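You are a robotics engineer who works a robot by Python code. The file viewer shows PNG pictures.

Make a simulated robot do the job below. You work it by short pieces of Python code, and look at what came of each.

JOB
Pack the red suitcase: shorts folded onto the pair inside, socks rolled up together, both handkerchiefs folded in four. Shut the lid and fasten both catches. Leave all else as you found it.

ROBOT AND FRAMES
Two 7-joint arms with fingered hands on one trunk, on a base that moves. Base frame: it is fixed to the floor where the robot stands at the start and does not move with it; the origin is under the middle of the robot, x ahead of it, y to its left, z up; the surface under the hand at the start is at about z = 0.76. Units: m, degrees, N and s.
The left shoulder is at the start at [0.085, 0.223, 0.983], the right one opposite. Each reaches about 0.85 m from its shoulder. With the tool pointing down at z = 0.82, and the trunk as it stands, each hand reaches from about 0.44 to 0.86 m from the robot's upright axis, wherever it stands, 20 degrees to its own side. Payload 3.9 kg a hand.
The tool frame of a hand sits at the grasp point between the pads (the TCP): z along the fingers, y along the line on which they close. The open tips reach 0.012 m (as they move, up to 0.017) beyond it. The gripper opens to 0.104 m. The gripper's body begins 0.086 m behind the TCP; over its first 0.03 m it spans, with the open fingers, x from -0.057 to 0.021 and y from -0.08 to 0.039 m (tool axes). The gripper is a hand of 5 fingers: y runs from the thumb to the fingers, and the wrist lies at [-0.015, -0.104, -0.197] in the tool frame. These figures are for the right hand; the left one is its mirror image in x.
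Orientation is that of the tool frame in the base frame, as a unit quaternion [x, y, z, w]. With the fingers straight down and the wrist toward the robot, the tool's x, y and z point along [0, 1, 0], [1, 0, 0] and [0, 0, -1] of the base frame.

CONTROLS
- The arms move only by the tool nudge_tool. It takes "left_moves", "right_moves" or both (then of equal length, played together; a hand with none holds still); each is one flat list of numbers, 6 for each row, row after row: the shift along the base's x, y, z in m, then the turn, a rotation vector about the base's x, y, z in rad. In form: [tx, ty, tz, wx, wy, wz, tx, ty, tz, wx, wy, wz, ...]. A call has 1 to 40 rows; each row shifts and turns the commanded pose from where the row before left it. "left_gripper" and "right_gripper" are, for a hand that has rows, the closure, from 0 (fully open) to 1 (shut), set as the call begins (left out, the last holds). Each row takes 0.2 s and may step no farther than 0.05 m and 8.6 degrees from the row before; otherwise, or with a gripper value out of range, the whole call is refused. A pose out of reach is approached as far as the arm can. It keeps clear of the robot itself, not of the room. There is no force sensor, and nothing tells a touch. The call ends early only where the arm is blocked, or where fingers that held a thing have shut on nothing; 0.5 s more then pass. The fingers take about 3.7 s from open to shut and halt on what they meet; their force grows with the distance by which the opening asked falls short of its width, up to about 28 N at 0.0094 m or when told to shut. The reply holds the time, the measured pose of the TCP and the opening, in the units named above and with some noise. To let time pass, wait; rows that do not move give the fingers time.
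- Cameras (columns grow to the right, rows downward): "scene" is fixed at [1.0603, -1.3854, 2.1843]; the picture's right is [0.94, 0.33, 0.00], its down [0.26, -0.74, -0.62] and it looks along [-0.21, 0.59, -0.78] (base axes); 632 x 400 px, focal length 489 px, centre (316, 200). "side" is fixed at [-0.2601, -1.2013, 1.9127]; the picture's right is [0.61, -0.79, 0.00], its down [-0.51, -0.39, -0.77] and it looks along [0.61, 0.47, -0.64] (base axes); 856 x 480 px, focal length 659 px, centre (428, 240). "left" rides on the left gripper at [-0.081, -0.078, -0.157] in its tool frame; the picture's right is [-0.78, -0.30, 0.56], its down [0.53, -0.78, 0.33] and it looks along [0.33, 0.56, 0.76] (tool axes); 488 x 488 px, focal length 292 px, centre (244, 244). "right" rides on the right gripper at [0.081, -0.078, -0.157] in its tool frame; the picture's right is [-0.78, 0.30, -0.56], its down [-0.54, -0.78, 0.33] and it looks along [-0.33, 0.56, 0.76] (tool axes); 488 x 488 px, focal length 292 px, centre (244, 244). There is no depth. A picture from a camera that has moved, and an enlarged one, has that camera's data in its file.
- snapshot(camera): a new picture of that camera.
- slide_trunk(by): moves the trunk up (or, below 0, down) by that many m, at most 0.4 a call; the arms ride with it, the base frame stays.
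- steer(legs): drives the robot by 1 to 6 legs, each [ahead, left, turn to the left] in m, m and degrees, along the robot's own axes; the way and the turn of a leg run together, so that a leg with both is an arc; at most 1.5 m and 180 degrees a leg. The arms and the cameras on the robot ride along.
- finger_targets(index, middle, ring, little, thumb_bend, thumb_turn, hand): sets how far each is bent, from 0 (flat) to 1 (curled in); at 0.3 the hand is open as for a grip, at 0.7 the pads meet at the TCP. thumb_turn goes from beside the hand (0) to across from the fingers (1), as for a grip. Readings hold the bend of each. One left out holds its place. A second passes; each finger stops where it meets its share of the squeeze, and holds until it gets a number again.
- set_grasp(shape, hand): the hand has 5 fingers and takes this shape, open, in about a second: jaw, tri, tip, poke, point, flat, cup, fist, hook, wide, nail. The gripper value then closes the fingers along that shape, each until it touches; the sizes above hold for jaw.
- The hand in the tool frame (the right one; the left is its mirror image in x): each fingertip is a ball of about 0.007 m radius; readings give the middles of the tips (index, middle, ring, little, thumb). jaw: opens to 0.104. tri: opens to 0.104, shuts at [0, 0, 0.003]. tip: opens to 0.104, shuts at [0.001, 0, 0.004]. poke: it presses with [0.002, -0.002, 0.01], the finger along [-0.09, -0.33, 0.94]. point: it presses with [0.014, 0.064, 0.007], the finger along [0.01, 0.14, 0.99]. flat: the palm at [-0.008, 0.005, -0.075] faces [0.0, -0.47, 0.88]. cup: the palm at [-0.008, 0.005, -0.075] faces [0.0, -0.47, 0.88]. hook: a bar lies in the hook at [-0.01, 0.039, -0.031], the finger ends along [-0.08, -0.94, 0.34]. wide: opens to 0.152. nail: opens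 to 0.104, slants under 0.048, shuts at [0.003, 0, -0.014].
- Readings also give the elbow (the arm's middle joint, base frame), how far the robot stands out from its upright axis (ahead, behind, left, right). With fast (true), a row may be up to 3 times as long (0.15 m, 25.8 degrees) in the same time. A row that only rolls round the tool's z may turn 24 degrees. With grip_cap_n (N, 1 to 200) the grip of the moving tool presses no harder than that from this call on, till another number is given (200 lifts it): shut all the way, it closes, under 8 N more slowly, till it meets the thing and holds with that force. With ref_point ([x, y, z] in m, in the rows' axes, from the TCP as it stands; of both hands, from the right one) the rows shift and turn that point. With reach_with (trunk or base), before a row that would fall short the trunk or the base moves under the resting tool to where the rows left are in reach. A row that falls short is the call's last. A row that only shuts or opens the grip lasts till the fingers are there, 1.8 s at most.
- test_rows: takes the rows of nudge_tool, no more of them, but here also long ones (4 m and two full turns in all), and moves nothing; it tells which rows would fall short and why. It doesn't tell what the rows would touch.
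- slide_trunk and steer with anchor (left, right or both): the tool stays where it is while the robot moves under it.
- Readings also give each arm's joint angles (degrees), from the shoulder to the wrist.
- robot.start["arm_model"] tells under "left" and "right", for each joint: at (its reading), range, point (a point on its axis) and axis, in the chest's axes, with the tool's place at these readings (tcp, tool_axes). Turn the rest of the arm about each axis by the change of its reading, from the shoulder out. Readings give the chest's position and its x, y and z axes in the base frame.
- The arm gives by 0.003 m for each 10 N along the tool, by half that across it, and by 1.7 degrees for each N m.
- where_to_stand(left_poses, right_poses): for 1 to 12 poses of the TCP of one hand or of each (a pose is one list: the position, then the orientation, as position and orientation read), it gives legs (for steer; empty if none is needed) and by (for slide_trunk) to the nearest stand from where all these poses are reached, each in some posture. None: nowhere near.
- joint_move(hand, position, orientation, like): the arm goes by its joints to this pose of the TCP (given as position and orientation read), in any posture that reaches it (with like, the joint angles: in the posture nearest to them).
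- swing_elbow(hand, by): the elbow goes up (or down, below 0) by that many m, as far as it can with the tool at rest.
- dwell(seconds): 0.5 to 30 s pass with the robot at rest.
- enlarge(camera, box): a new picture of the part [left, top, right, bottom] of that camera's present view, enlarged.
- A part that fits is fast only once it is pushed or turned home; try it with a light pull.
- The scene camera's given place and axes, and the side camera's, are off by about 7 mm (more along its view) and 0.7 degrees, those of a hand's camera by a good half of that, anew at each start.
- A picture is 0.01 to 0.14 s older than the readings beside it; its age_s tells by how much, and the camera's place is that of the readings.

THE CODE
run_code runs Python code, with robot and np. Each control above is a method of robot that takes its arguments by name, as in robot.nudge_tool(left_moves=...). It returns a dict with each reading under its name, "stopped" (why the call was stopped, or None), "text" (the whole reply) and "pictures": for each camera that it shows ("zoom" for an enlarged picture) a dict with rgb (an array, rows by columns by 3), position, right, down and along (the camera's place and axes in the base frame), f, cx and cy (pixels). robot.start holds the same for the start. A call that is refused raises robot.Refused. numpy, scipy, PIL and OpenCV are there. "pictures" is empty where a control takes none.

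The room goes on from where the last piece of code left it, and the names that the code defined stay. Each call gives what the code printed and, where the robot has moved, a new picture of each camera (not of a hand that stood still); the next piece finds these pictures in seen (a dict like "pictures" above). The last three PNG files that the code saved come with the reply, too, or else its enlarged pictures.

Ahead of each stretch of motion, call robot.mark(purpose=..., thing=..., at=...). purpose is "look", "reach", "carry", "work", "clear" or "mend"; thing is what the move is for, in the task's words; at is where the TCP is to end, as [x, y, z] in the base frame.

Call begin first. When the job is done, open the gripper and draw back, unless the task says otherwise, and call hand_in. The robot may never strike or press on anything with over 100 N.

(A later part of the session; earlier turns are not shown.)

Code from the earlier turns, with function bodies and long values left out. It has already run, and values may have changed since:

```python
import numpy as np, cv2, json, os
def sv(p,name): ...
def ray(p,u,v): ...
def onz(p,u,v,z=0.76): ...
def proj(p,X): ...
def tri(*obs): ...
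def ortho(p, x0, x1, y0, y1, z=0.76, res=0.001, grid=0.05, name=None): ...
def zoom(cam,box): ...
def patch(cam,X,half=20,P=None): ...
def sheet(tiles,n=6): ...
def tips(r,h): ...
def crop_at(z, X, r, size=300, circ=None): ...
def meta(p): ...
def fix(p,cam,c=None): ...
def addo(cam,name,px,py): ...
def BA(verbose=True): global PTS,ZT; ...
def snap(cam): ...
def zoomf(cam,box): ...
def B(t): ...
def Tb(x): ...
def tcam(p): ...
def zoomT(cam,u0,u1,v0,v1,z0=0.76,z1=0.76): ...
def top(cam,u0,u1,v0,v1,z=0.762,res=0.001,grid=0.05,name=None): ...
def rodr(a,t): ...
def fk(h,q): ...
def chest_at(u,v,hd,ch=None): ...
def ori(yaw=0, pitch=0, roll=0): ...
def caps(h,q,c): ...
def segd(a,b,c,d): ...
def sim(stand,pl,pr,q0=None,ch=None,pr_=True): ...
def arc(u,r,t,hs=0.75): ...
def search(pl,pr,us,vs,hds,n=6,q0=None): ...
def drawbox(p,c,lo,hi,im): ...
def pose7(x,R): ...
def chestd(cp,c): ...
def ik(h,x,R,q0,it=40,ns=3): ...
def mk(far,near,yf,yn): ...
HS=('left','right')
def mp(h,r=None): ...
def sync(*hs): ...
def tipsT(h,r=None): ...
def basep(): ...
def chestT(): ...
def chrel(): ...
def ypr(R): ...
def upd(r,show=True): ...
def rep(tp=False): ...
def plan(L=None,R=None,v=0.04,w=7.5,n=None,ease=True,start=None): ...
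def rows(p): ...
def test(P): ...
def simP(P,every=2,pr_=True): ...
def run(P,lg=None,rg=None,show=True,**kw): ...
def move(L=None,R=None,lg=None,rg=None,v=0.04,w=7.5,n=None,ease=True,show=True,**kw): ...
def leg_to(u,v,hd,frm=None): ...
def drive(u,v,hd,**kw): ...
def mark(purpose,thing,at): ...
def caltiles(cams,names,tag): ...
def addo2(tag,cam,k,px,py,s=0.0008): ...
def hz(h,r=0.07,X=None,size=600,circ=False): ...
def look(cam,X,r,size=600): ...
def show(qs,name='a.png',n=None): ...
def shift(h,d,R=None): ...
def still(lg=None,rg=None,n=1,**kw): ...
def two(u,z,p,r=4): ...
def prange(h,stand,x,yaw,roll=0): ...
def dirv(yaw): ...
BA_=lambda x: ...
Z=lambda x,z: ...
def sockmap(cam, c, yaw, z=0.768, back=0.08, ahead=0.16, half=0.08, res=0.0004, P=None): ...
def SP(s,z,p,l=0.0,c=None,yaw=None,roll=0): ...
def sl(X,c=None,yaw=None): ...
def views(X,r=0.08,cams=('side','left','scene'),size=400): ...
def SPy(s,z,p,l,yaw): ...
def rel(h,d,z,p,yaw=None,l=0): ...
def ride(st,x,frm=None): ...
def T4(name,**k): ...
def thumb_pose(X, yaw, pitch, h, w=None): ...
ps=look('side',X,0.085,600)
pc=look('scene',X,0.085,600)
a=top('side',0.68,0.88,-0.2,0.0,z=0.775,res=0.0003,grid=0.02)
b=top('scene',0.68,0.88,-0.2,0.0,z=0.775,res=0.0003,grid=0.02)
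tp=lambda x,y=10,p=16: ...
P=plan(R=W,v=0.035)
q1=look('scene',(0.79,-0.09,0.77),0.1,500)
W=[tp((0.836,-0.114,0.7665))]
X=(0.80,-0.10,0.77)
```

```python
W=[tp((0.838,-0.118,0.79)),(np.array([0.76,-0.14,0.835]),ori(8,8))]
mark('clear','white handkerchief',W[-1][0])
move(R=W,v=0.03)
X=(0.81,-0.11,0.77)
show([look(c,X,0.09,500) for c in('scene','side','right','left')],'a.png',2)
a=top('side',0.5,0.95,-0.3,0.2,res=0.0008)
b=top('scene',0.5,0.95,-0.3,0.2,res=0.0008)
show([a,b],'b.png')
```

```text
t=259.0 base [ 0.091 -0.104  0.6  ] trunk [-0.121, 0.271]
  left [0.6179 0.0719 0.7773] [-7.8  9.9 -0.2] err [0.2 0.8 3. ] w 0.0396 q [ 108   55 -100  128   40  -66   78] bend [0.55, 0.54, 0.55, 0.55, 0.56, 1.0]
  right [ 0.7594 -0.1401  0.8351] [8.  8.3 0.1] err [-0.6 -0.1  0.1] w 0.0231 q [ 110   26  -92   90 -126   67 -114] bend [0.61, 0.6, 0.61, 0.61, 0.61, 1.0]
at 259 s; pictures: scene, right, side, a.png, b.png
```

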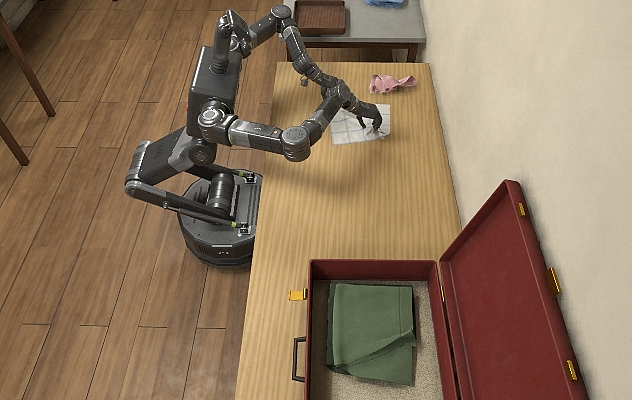

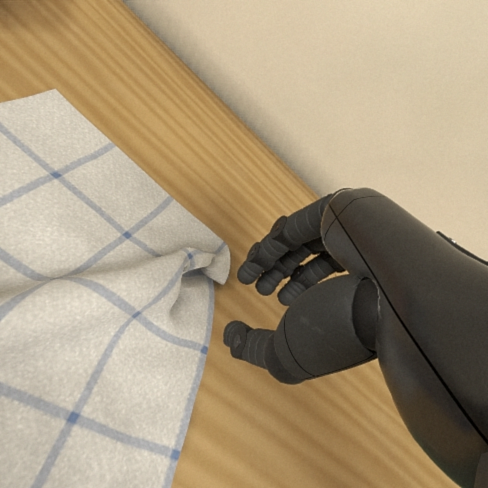

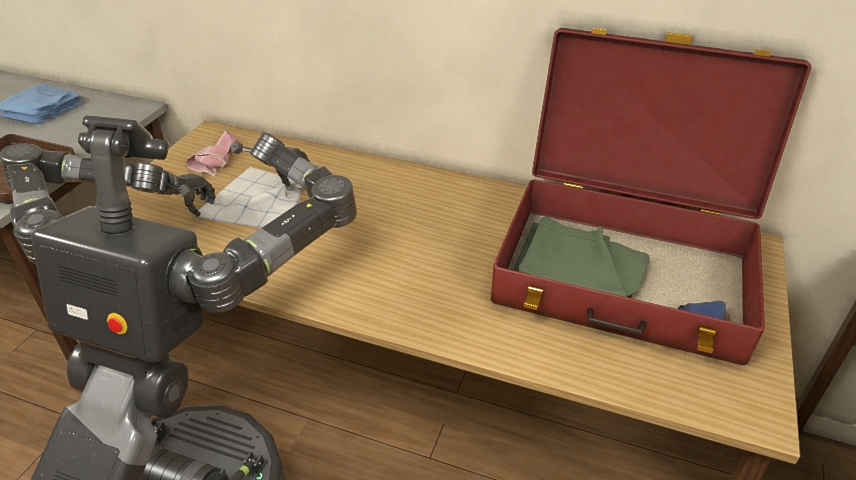

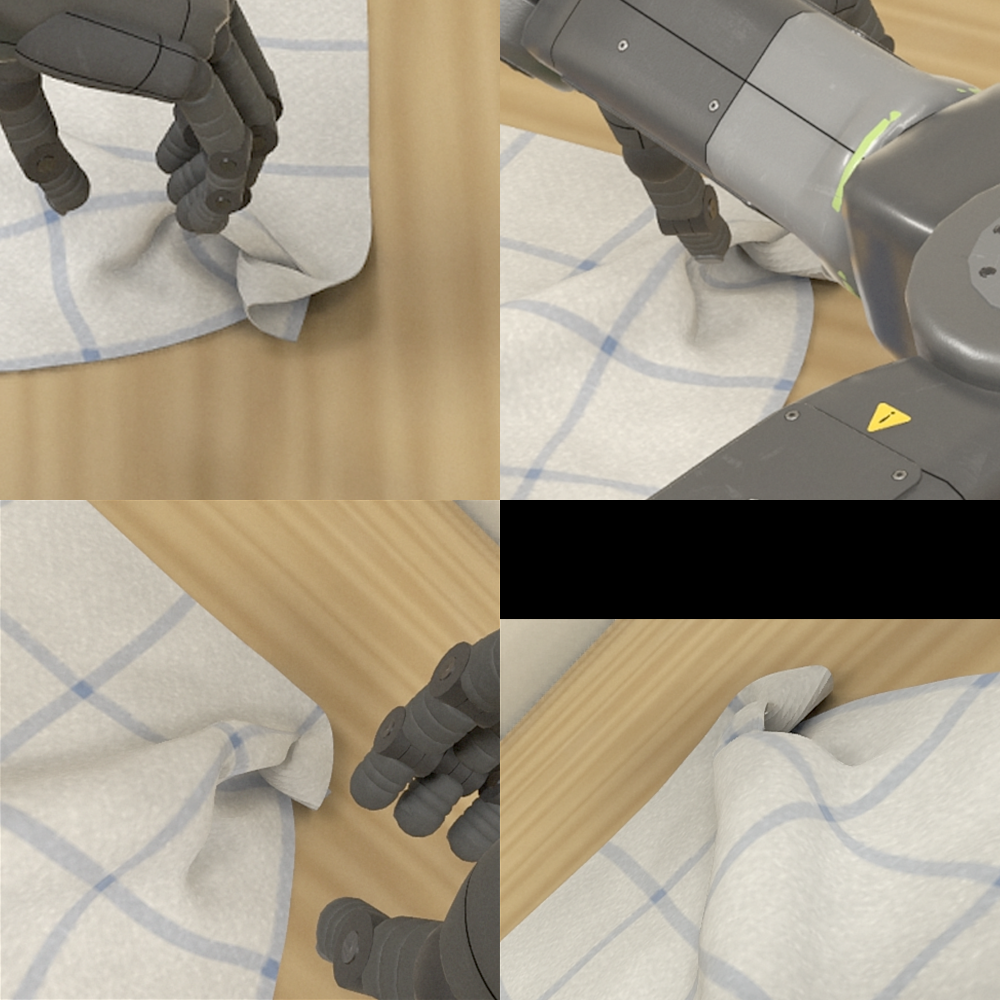

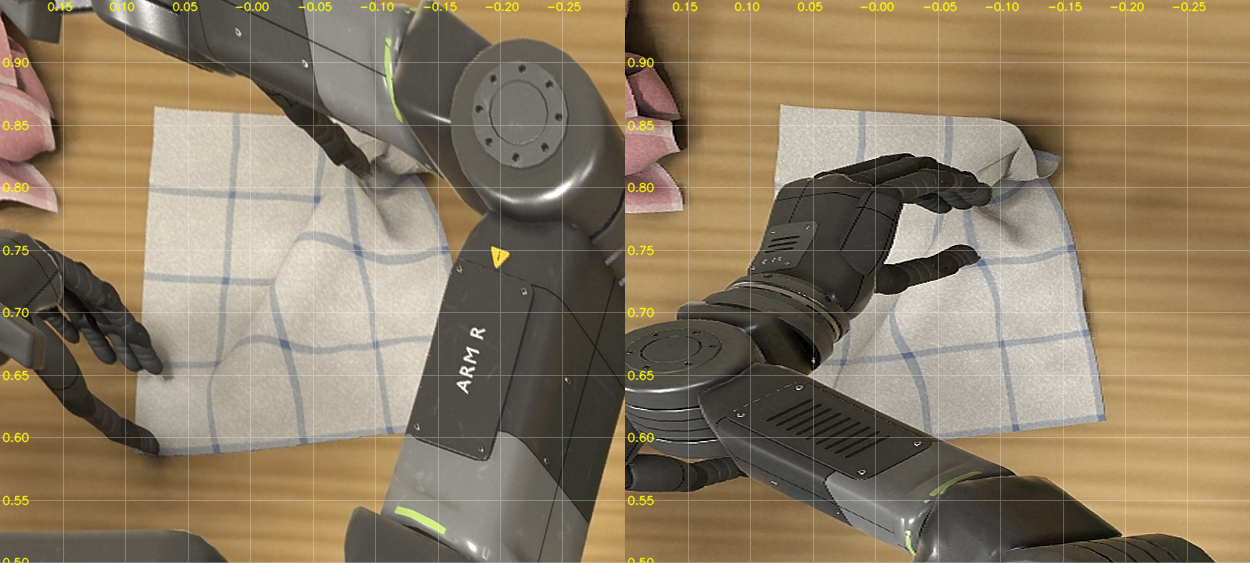

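```python
X=(0.82,-0.12,0.77)
Q={c:look(c,X,0.045,700) for c in('scene','side','right','left')}
show(list(Q.values()),'a.png',2)
```

```text
at 259 s; pictures: a.png
```

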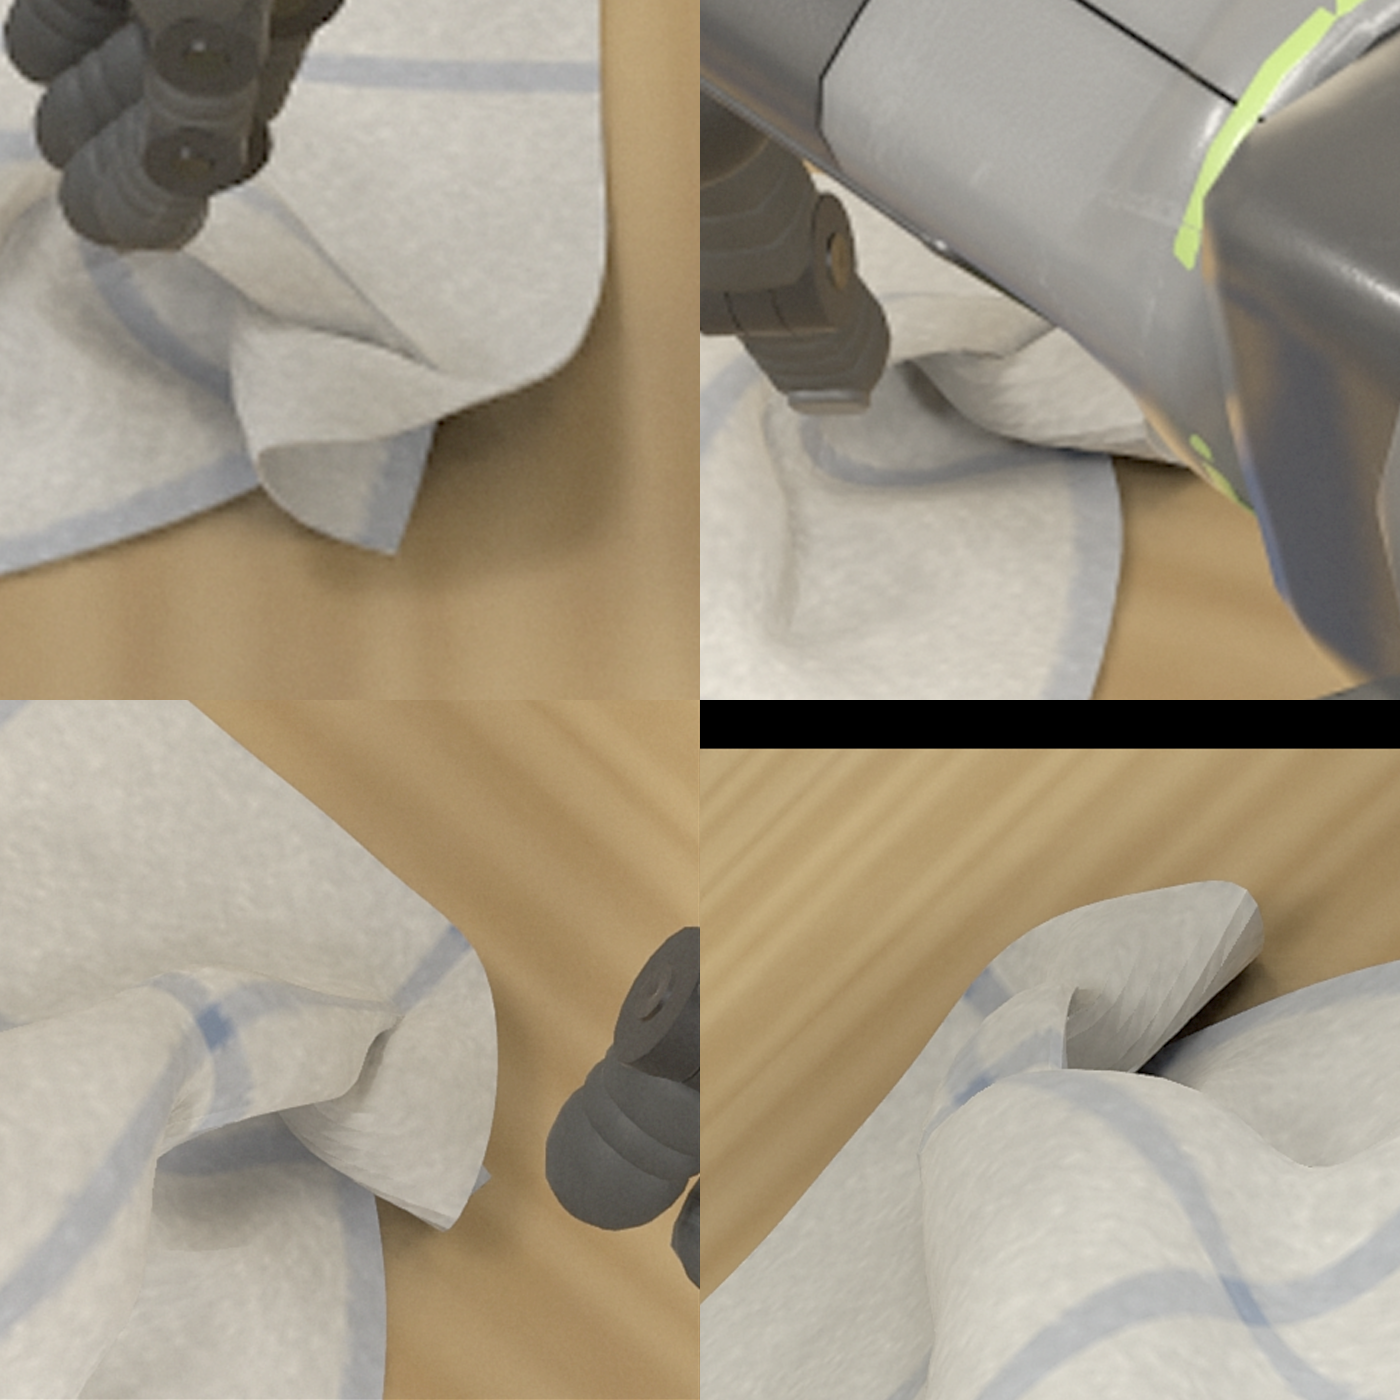

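```python
print(onz(Q['scene'],395,555,0.763), tri((Q['scene'],395,555),(Q['right'],489,478)))
print(tri((Q['scene'],258,458),(Q['right'],447,528),(Q['left'],558,215)))
print(onz(Q['scene'],255,487,0.762),onz(Q['scene'],435,425,0.763))
print(tri((Q['scene'],435,368),(Q['right'],398,312)))
for c in ('scene',):
    print(proj(Q[c],(0.825,-0.143,0.763)))
```

```text
[ 0.8245 -0.1504  0.763 ] (array([ 0.825 , -0.1481,  0.7609]), [0.00018516271441760854, 0.00018516271441754235])
(array([ 0.8065, -0.1422,  0.771 ]), [0.0007093552358078734, 0.00014497921611902943, 0.0007426709521984416])
[ 0.8076 -0.1371  0.762 ] [ 0.8312 -0.1263  0.763 ]
(array([ 0.8306, -0.123 ,  0.7697]), [0.00015331774380661302, 0.0001533177438065335])
[394.941  514.4883]
at 259 s; pictures: none, as the robot has not moved
```

```python
W=[tp((0.822,-0.146,0.795)),tp((0.821,-0.1415,0.766))]
mark('reach','white handkerchief corner',W[-1][0])
move(R=W,v=0.025,show=False)
print(tipsT('right')[4])
q1=look('scene',(0.83,-0.14,0.77),0.07,500)
W=[tp((0.862,-0.177,0.766))]
mark('work','white handkerchief (spread flat)',W[-1][0])
move(R=W,v=0.015)
X=(0.84,-0.15,0.77)
show([q1]+[look(c,X,0.07,500) for c in('scene','left','right')],'a.png',2)
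```

```text
[ 0.8233 -0.1423  0.7698]
t=262.0 base [ 0.091 -0.104  0.7  ] trunk [-0.121, 0.271]
  left [0.6177 0.0722 0.7768] [-7.7  9.9 -0.2] err [-0.   1.1  2.5] w 0.0408 q [ 108   55 -100  128   40  -66   78] bend [0.55, 0.54, 0.55, 0.55, 0.55, 1.0]
  right [ 0.8798 -0.1713  0.7788] [ 9.9 16.2  0.3] err [-0.4  2.5  3.9] w 0.0231 q [ 102   19  -94   61 -129   43 -128] bend [0.61, 0.6, 0.61, 0.61, 0.61, 1.0]
at 262 s; pictures: scene, right, side, a.png
```

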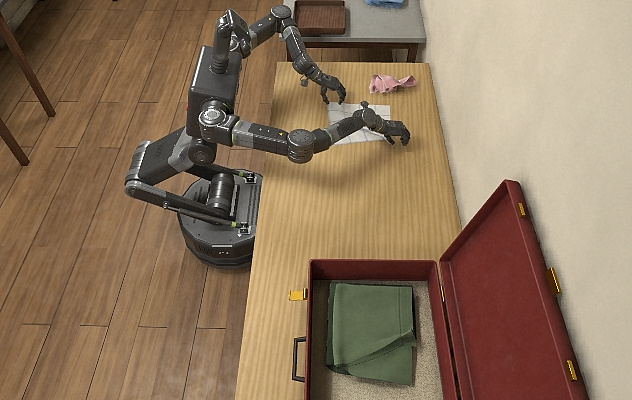

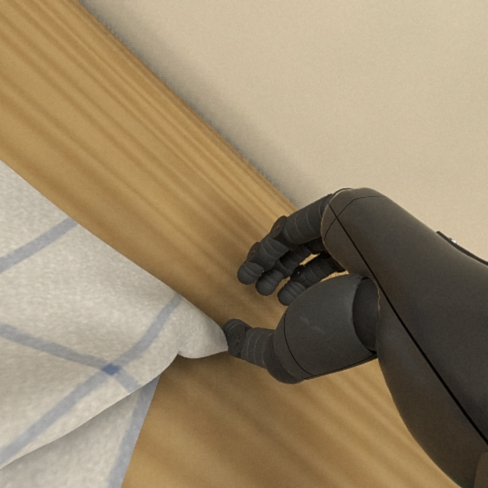

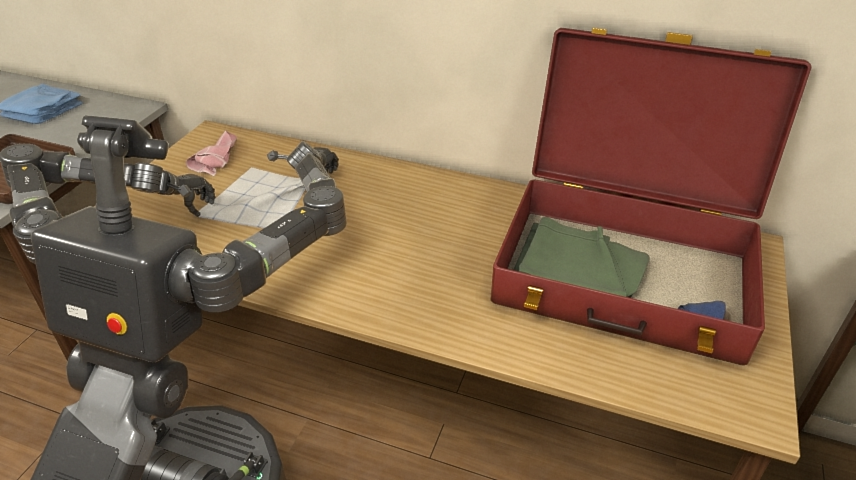

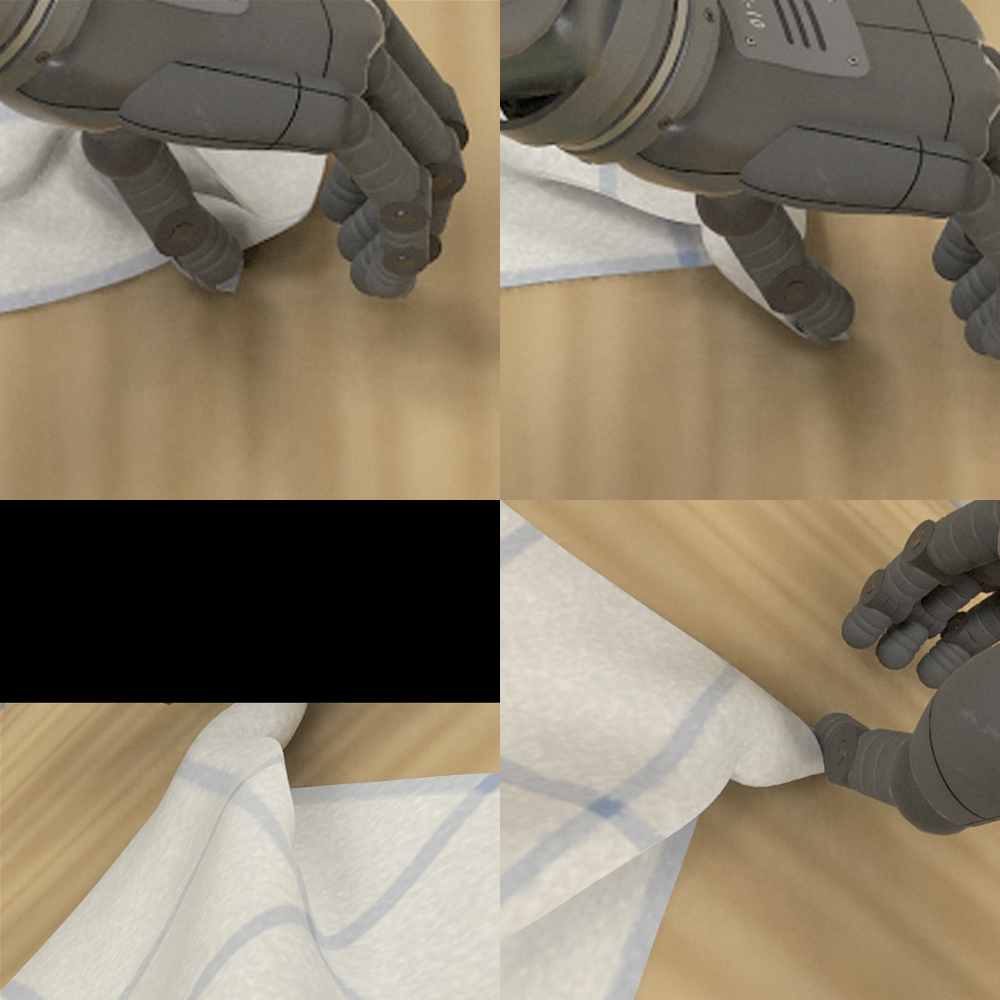

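```python
W=[tp((0.862,-0.179,0.795)),(np.array([0.77,-0.14,0.835]),ori(8,6))]
mark('clear','white handkerchief',W[-1][0])
move(R=W,v=0.03)
X=(0.81,-0.13,0.77)
show([look(c,X,0.09,500) for c in('scene','side','right','left')],'a.png',2)
a=top('side',0.5,0.95,-0.3,0.2,res=0.0008)
b=top('scene',0.5,0.95,-0.3,0.2,res=0.0008)
show([a,b],'b.png')
```

```text
t=263.8 base [ 0.091 -0.104  0.6  ] trunk [-0.121, 0.271]
  left [0.6177 0.072  0.7768] [-7.9  9.9 -0.2] err [0.  0.9 2.5] w 0.0408 q [ 108   55 -100  128   40  -66   78] bend [0.55, 0.54, 0.55, 0.55, 0.54, 1.0]
  right [ 0.7699 -0.1408  0.835 ] [ 8.2  6.3 -0.3] err [-0.1 -0.8  0. ] w 0.0234 q [ 111   24  -93   85 -122   66 -118] bend [0.61, 0.6, 0.61, 0.61, 0.61, 1.0]
at 264 s; pictures: scene, right, side, a.png, b.png
```

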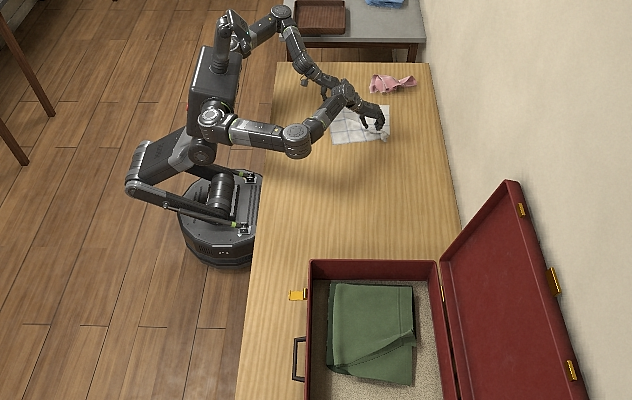

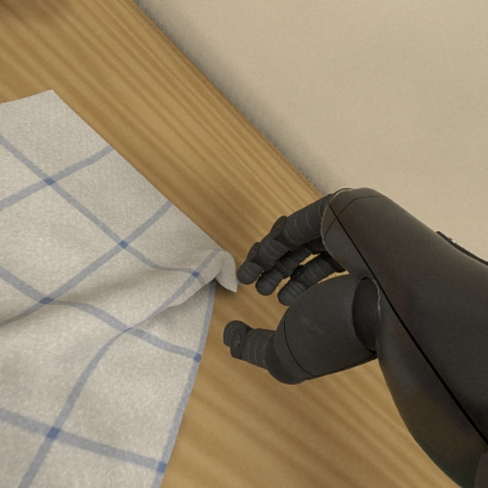

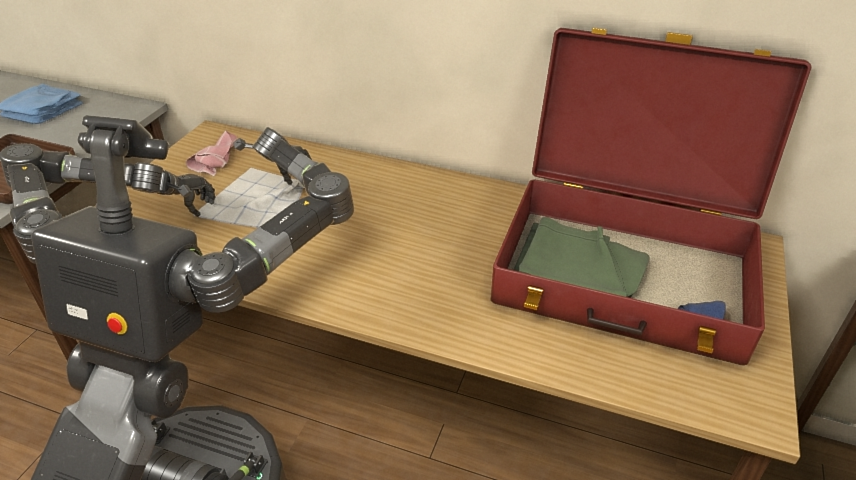

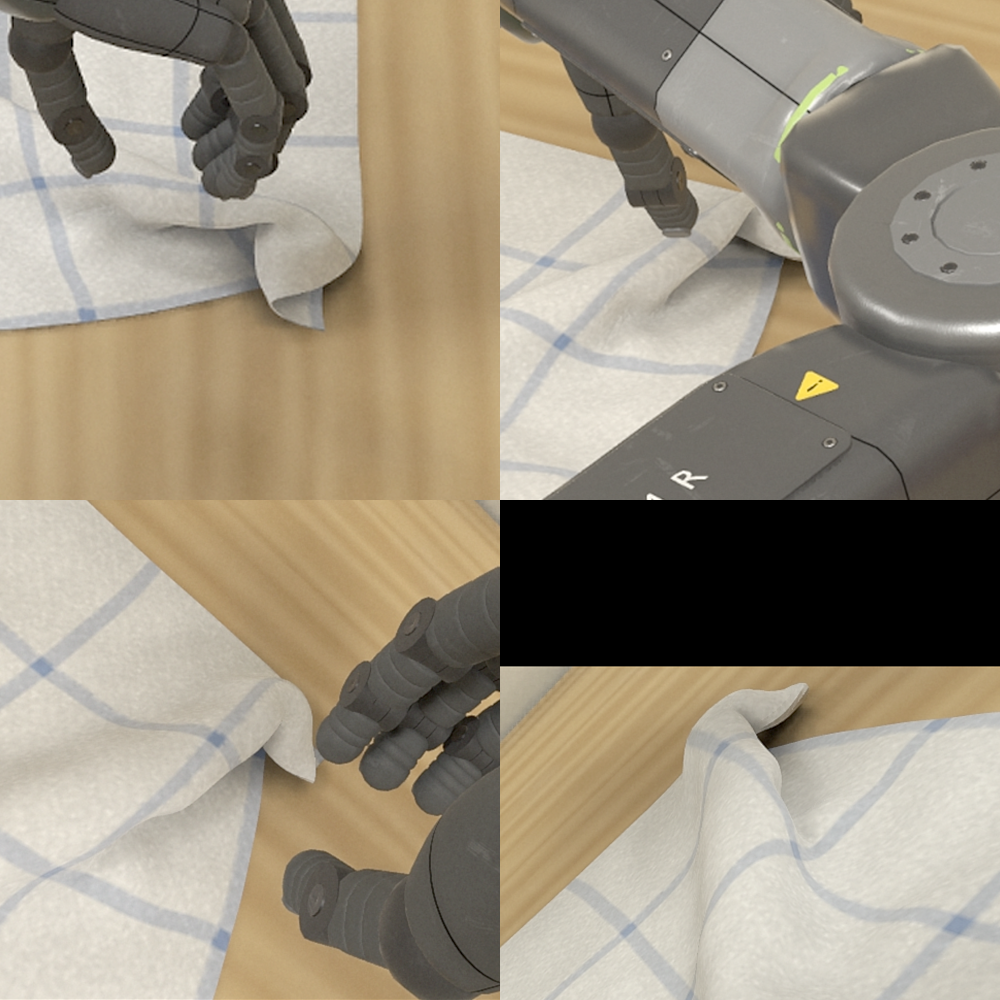

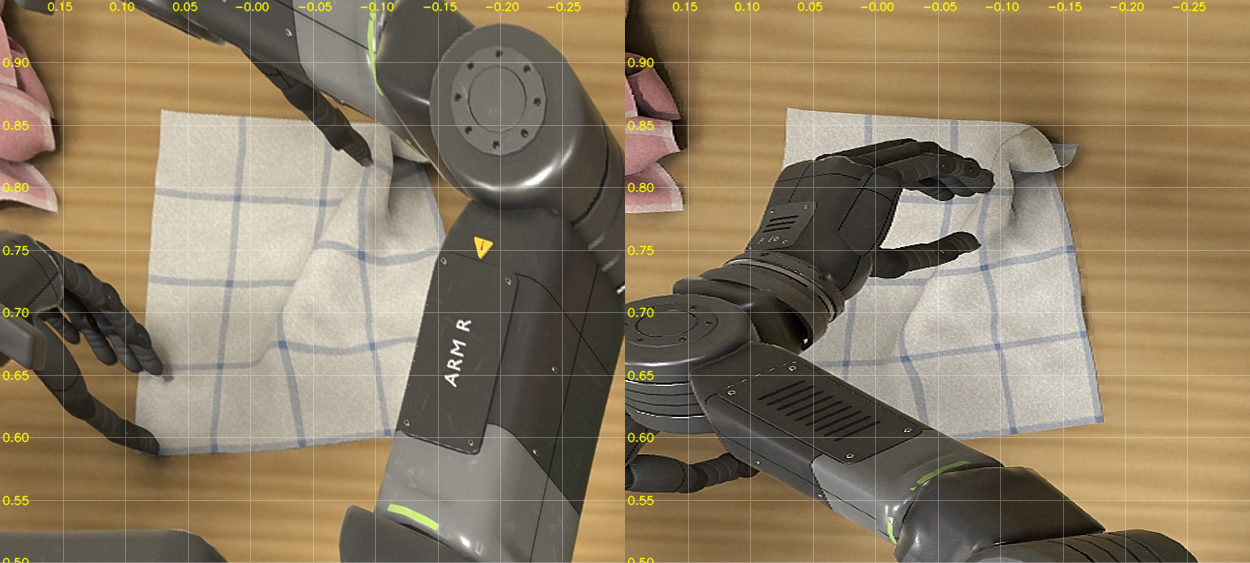

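```python
L=[shift('left',(0.004,0,0.025)),(np.array([0.70,0.064,0.805]),ori(-5,4)),(np.array([0.726,0.061,0.788]),ori(-3,2))]
R=[(np.array([0.765,-0.14,0.826]),ori(8,5)),(np.array([0.755,-0.139,0.805]),ori(8,3)),(np.array([0.750,-0.139,0.788]),ori(8,2))]
P=plan(L,R,v=0.022);print(len(P['left']),test(P)['text'][-330:],simP(P,pr_=False))
```

```text
every row is in reach
left fingertips at the last pose, as now bent (base frame): [[0.702, 0.277, 0.786], [0.697, 0.294, 0.785], [0.693, 0.31, 0.789], [0.691, 0.324, 0.801], [0.647, 0.269, 0.784]]
right fingertips at the last pose, as now bent (base frame): [[0.772, 0.106, 0.784], [0.78, 0.091, 0.784], [0.786, 0.076, 0.788], [0.794, 0.063, 0.8], [0.739, 0.084, 0.784]]
9  the last pose, as now bent (base frame): [[0.702, 0.277, 0.786], [0.697, 0.294, 0.785], [0.693, 0.31, 0.789], [0.691, 0.324, 0.801], [0.647, 0.269, 0.784]]
right fingertips at the last pose, as now bent (base frame): [[0.772, 0.106, 0.784], [0.78, 0.091, 0.784], [0.786, 0.076, 0.788], [0.794, 0.063, 0.8], [0.739, 0.084, 0.784]] [np.float64(1.2906909679442342e-07), np.float64(0.0016499726793471822), np.float64(0.20145140510568982)]
at 264 s; pictures: scene, side
```

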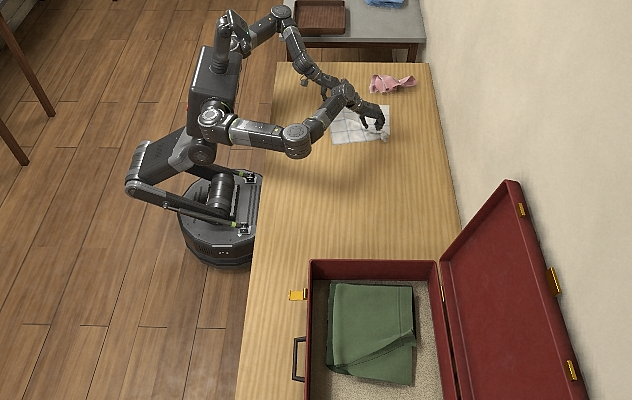

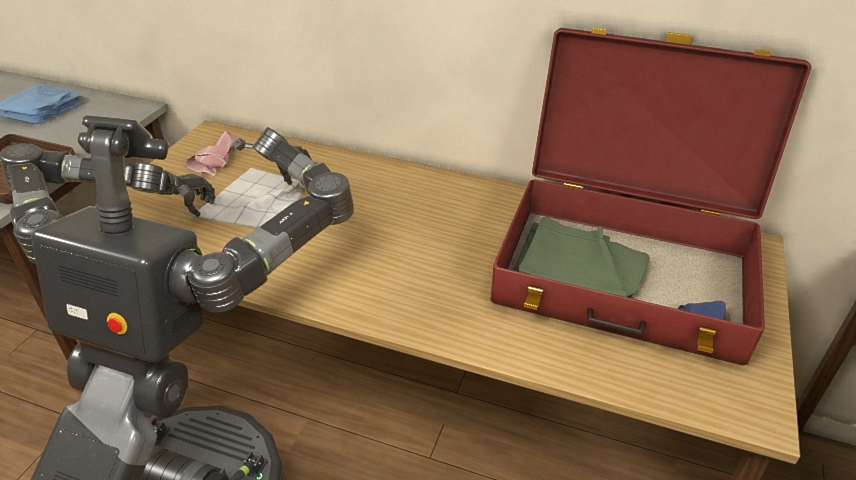

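```python
for yl,yr,ro in[(-3,8,5),(-8,12,0),(-8,12,4),(-6,10,4)]:
    L=[shift('left',(0.004,0,0.025)),(np.array([0.70,0.066,0.805]),ori(yl,4,-ro)),(np.array([0.726,0.064,0.788]),ori(yl,2,-ro))]
    R=[(np.array([0.765,-0.14,0.826]),ori(yr,5,ro/2)),(np.array([0.755,-0.14,0.805]),ori(yr,3,ro)),(np.array([0.750,-0.141,0.788]),ori(yr,2,ro))]
    P=plan(L,R,v=0.022);print(yl,yr,ro,simP(P,pr_=False))
```

```text
-3 8 5 [np.float64(1.2906909679442342e-07), np.float64(0.033756714274446306), np.float64(0.20165614879043564)]
-8 12 0 [np.float64(1.2906909679442342e-07), np.float64(0.021011110300504118), np.float64(0.20158475249225916)]
-8 12 4 [np.float64(1.2906909679442342e-07), np.float64(0.0426194757515371), np.float64(0.2018518398685485)]
-6 10 4 [np.float64(1.2906909679442342e-07), np.float64(0.03619386109438723), np.float64(0.20174815952854364)]
at 264 s; pictures: none, as the robot has not moved
```

```python
yl,yr,ro=-3,8,4
L=[shift('left',(0.004,0,0.025)),(np.array([0.70,0.066,0.805]),ori(yl,4,-ro)),(np.array([0.726,0.063,0.786]),ori(yl,2,-ro))]
R=[(np.array([0.765,-0.14,0.826]),ori(yr,5,ro/2)),(np.array([0.755,-0.14,0.805]),ori(yr,3,ro)),(np.array([0.750,-0.140,0.786]),ori(yr,2,ro))]
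mark('reach','white handkerchief middle line',R[-1][0])
P=plan(L,R,v=0.022)
run(P,lg=0.52,rg=0.52)
print(tipsT('left'),tipsT('right'))
def tipmark(q,hs=HS,z=None):
    im=q['rgb'].copy()
    for h in hs:
        for t in tipsT(h)[[0,1,2,4]]:
            x=proj(q,Z(t,0.762 if z is None else z));cv2.circle(im,(int(x[0]),int(x[1])),4,(255,0,0),-1)
    return im
import cv2
show([tipmark(look(h,Z(mp(h)[0],0.762),0.08,600),[h]) for h in HS]+[tipmark(look(c,(0.735,-0.04,0.762),0.17,600)) for c in('side','scene')],'a.png',2)
```

```text
t=266.7 base [ 0.092 -0.104  0.6  ] trunk [-0.121, 0.271]
  left [0.726  0.0635 0.7856] [-2.9  1.9 -4.2] err [ 0.   0.5 -0.4] w 0.0498 q [110  42 -98  98  61 -60  64] bend [0.51, 0.51, 0.51, 0.51, 0.51, 1.0]
  right [ 0.7503 -0.1403  0.7863] [7.8 2.2 3.8] err [ 0.3 -0.3  0.3] w 0.048 q [ 107   26  -95   88 -121   63 -115] bend [0.51, 0.51, 0.51, 0.51, 0.52, 1.0]
[[0.7581 0.056  0.7834]
 [0.7585 0.0727 0.7814]
 [0.7613 0.0903 0.7846]
 [0.7612 0.1058 0.7954]
 [0.6933 0.0652 0.7819]] [[ 0.7807 -0.1295  0.7839]
 [ 0.7838 -0.1459  0.7832]
 [ 0.786  -0.1636  0.7857]
 [ 0.7906 -0.1792  0.7969]
 [ 0.7176 -0.1447  0.7819]]
at 267 s; pictures: scene, right, left, side, a.png
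```

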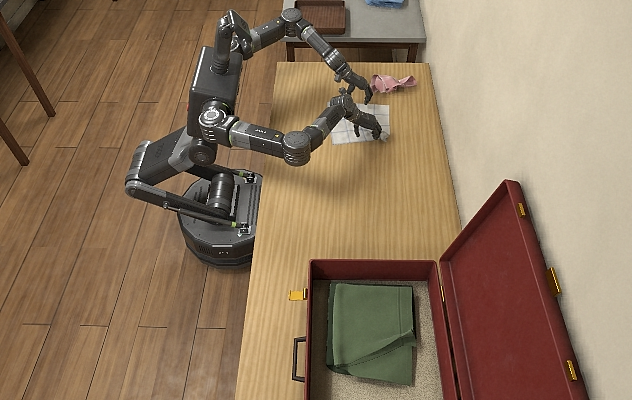

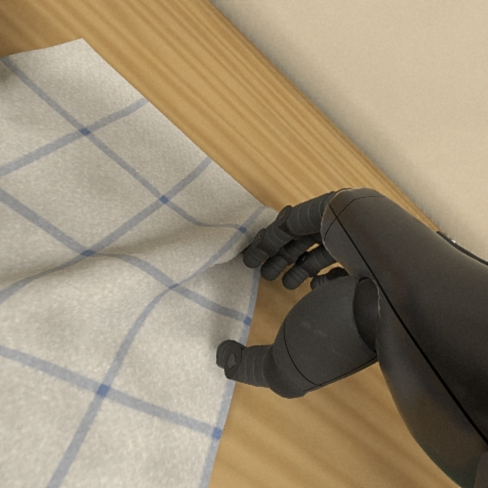

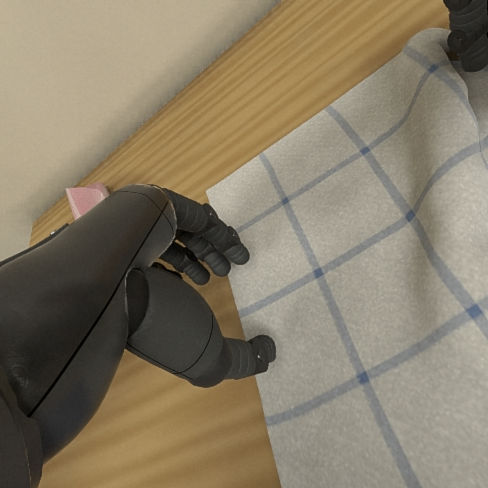

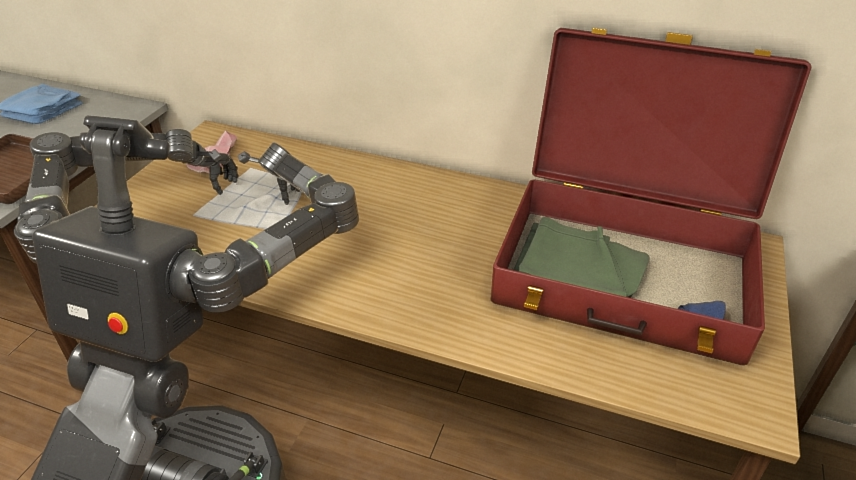

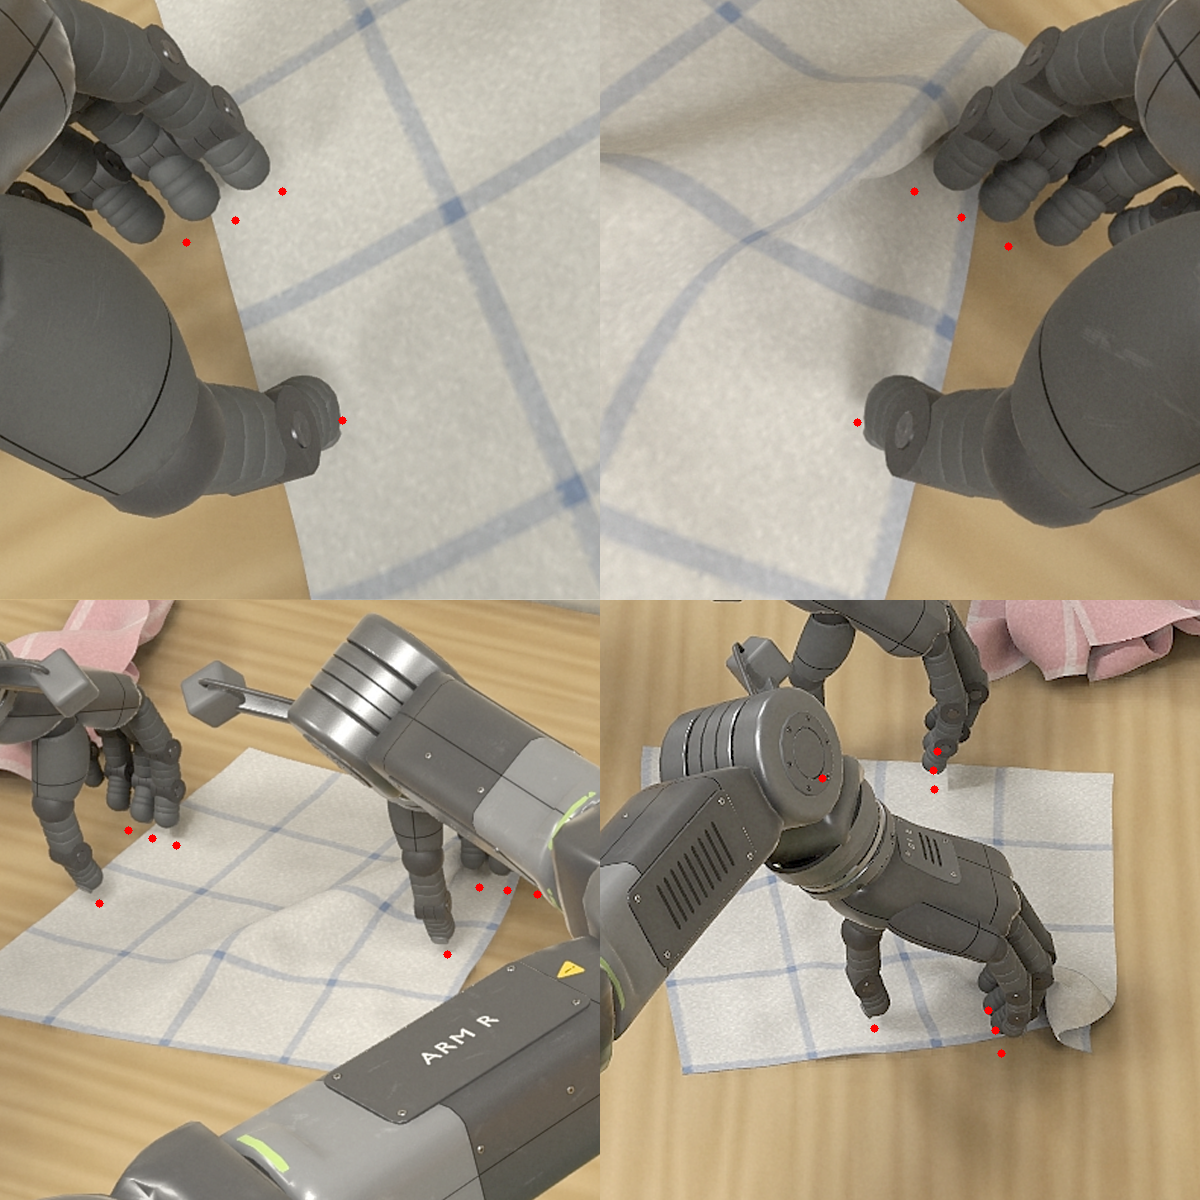

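```python
ql=look('left',Z(mp('left')[0],0.762),0.08,600);qr=look('right',Z(mp('right')[0],0.762),0.08,600)
print(onz(ql,247,327,0.762),onz(ql,455,210,0.762),onz(qr,345,328,0.762),onz(qr,250,287,0.763))
L=[(np.array([0.726,0.062,0.7692]),ori(-3,1.5,-3))]
R=[(np.array([0.7495,-0.138,0.7692]),ori(8,1.5,3))]
move(L,R,v=0.012,show=False)
print(tipsT('left')[:,2],tipsT('right')[:,2])
L=[(np.array([0.728,0.068,0.7692]),ori(-1,1.5,0))]
R=[(np.array([0.735,-0.162,0.7692]),ori(2,1.5,0))]
mark('work','white handkerchief (spread flat)',R[-1][0])
move(L,R,v=0.009)
show([look(c,(0.82,-0.14,0.765),0.09,600) for c in('scene','left')]+[look(c,(0.735,-0.04,0.762),0.19,600) for c in('side','scene')],'a.png',2)
```

```text
[0.7273 0.0807 0.762 ] [0.7252 0.0162 0.762 ] [ 0.7515 -0.1555  0.762 ] [ 0.7445 -0.1263  0.763 ]
[0.77   0.7682 0.7717 0.7828 0.769 ] [0.7706 0.77   0.7727 0.7841 0.7691]
t=269.2 base [ 0.092 -0.104  0.6  ] trunk [-0.121, 0.271]
  left [0.7277 0.0661 0.773 ] [-1.   1.  -0.6] err [-0.3 -1.9  3.8] w 0.0495 q [ 110   40 -100   97   59  -63   66] bend [0.51, 0.51, 0.51, 0.51, 0.54, 1.0]
  right [ 0.7356 -0.1618  0.7731] [2.  1.2 0.1] err [0.6 0.2 3.9] w 0.0504 q [ 107   27  -97   91 -124   69 -108] bend [0.51, 0.51, 0.51, 0.51, 0.5, 1.0]
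at 269 s; pictures: scene, right, left, side, a.png
```

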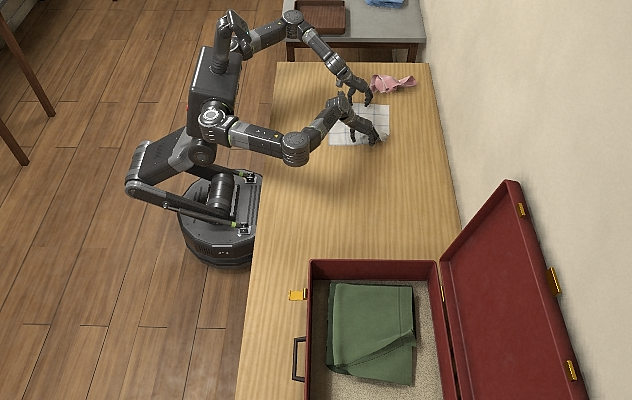

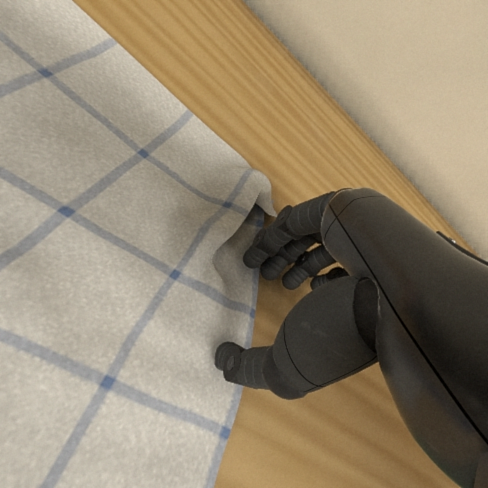

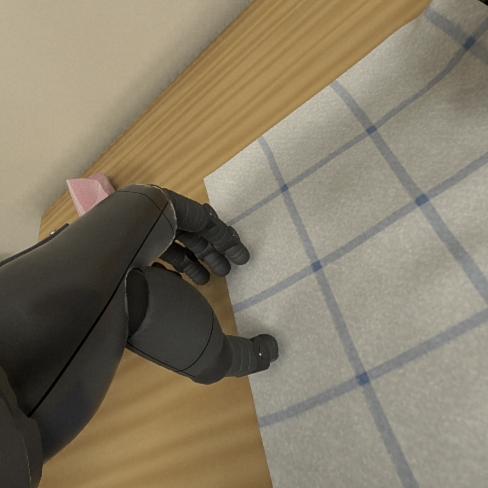

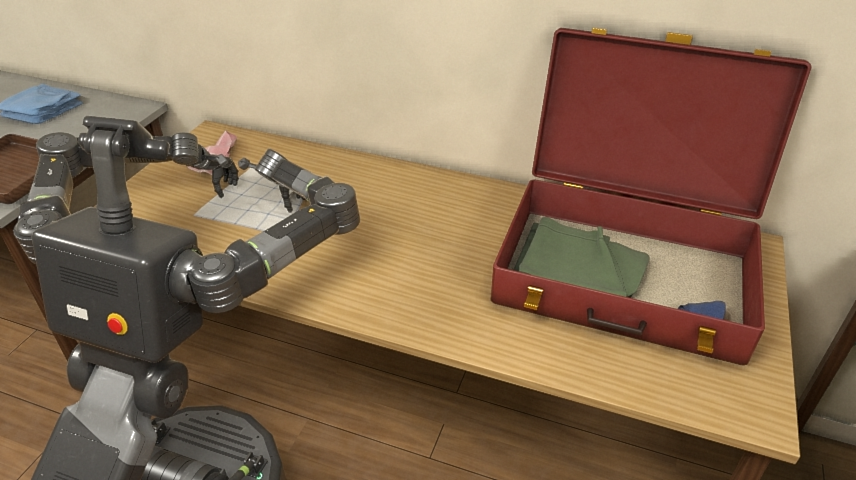

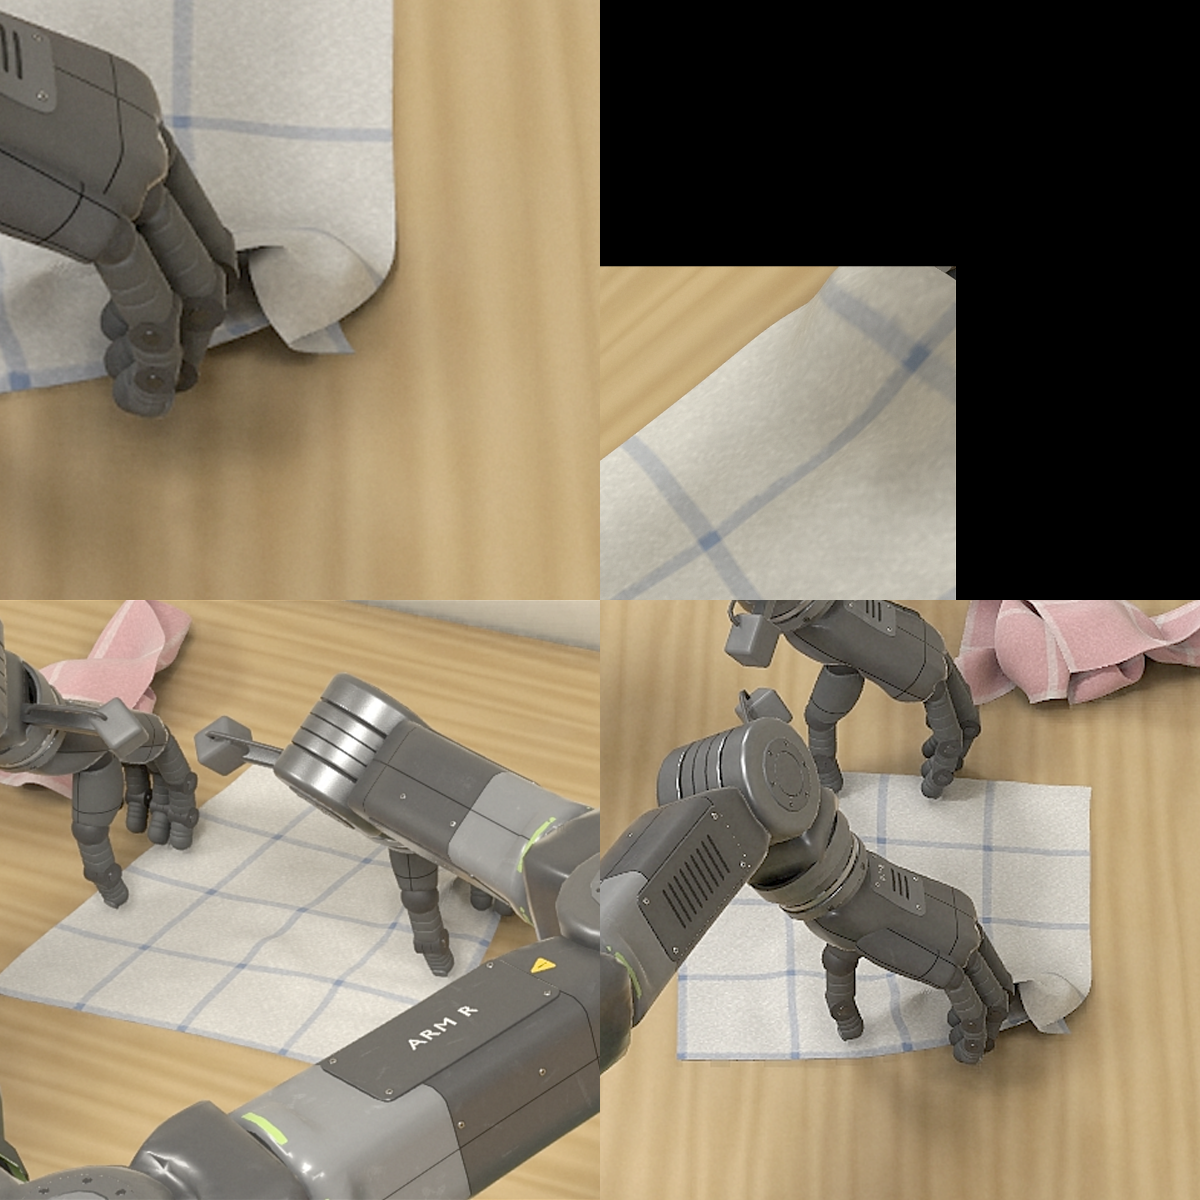

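```python
X=(0.82,-0.14,0.772)
Q={c:look(c,X,0.04,700) for c in('scene','right')}
show(list(Q.values()),'a.png',2)
a=top('scene',0.55,0.9,-0.25,0.15,res=0.0006)
show([a],'b.png')
```

```text
at 269 s; pictures: a.png, b.png
```

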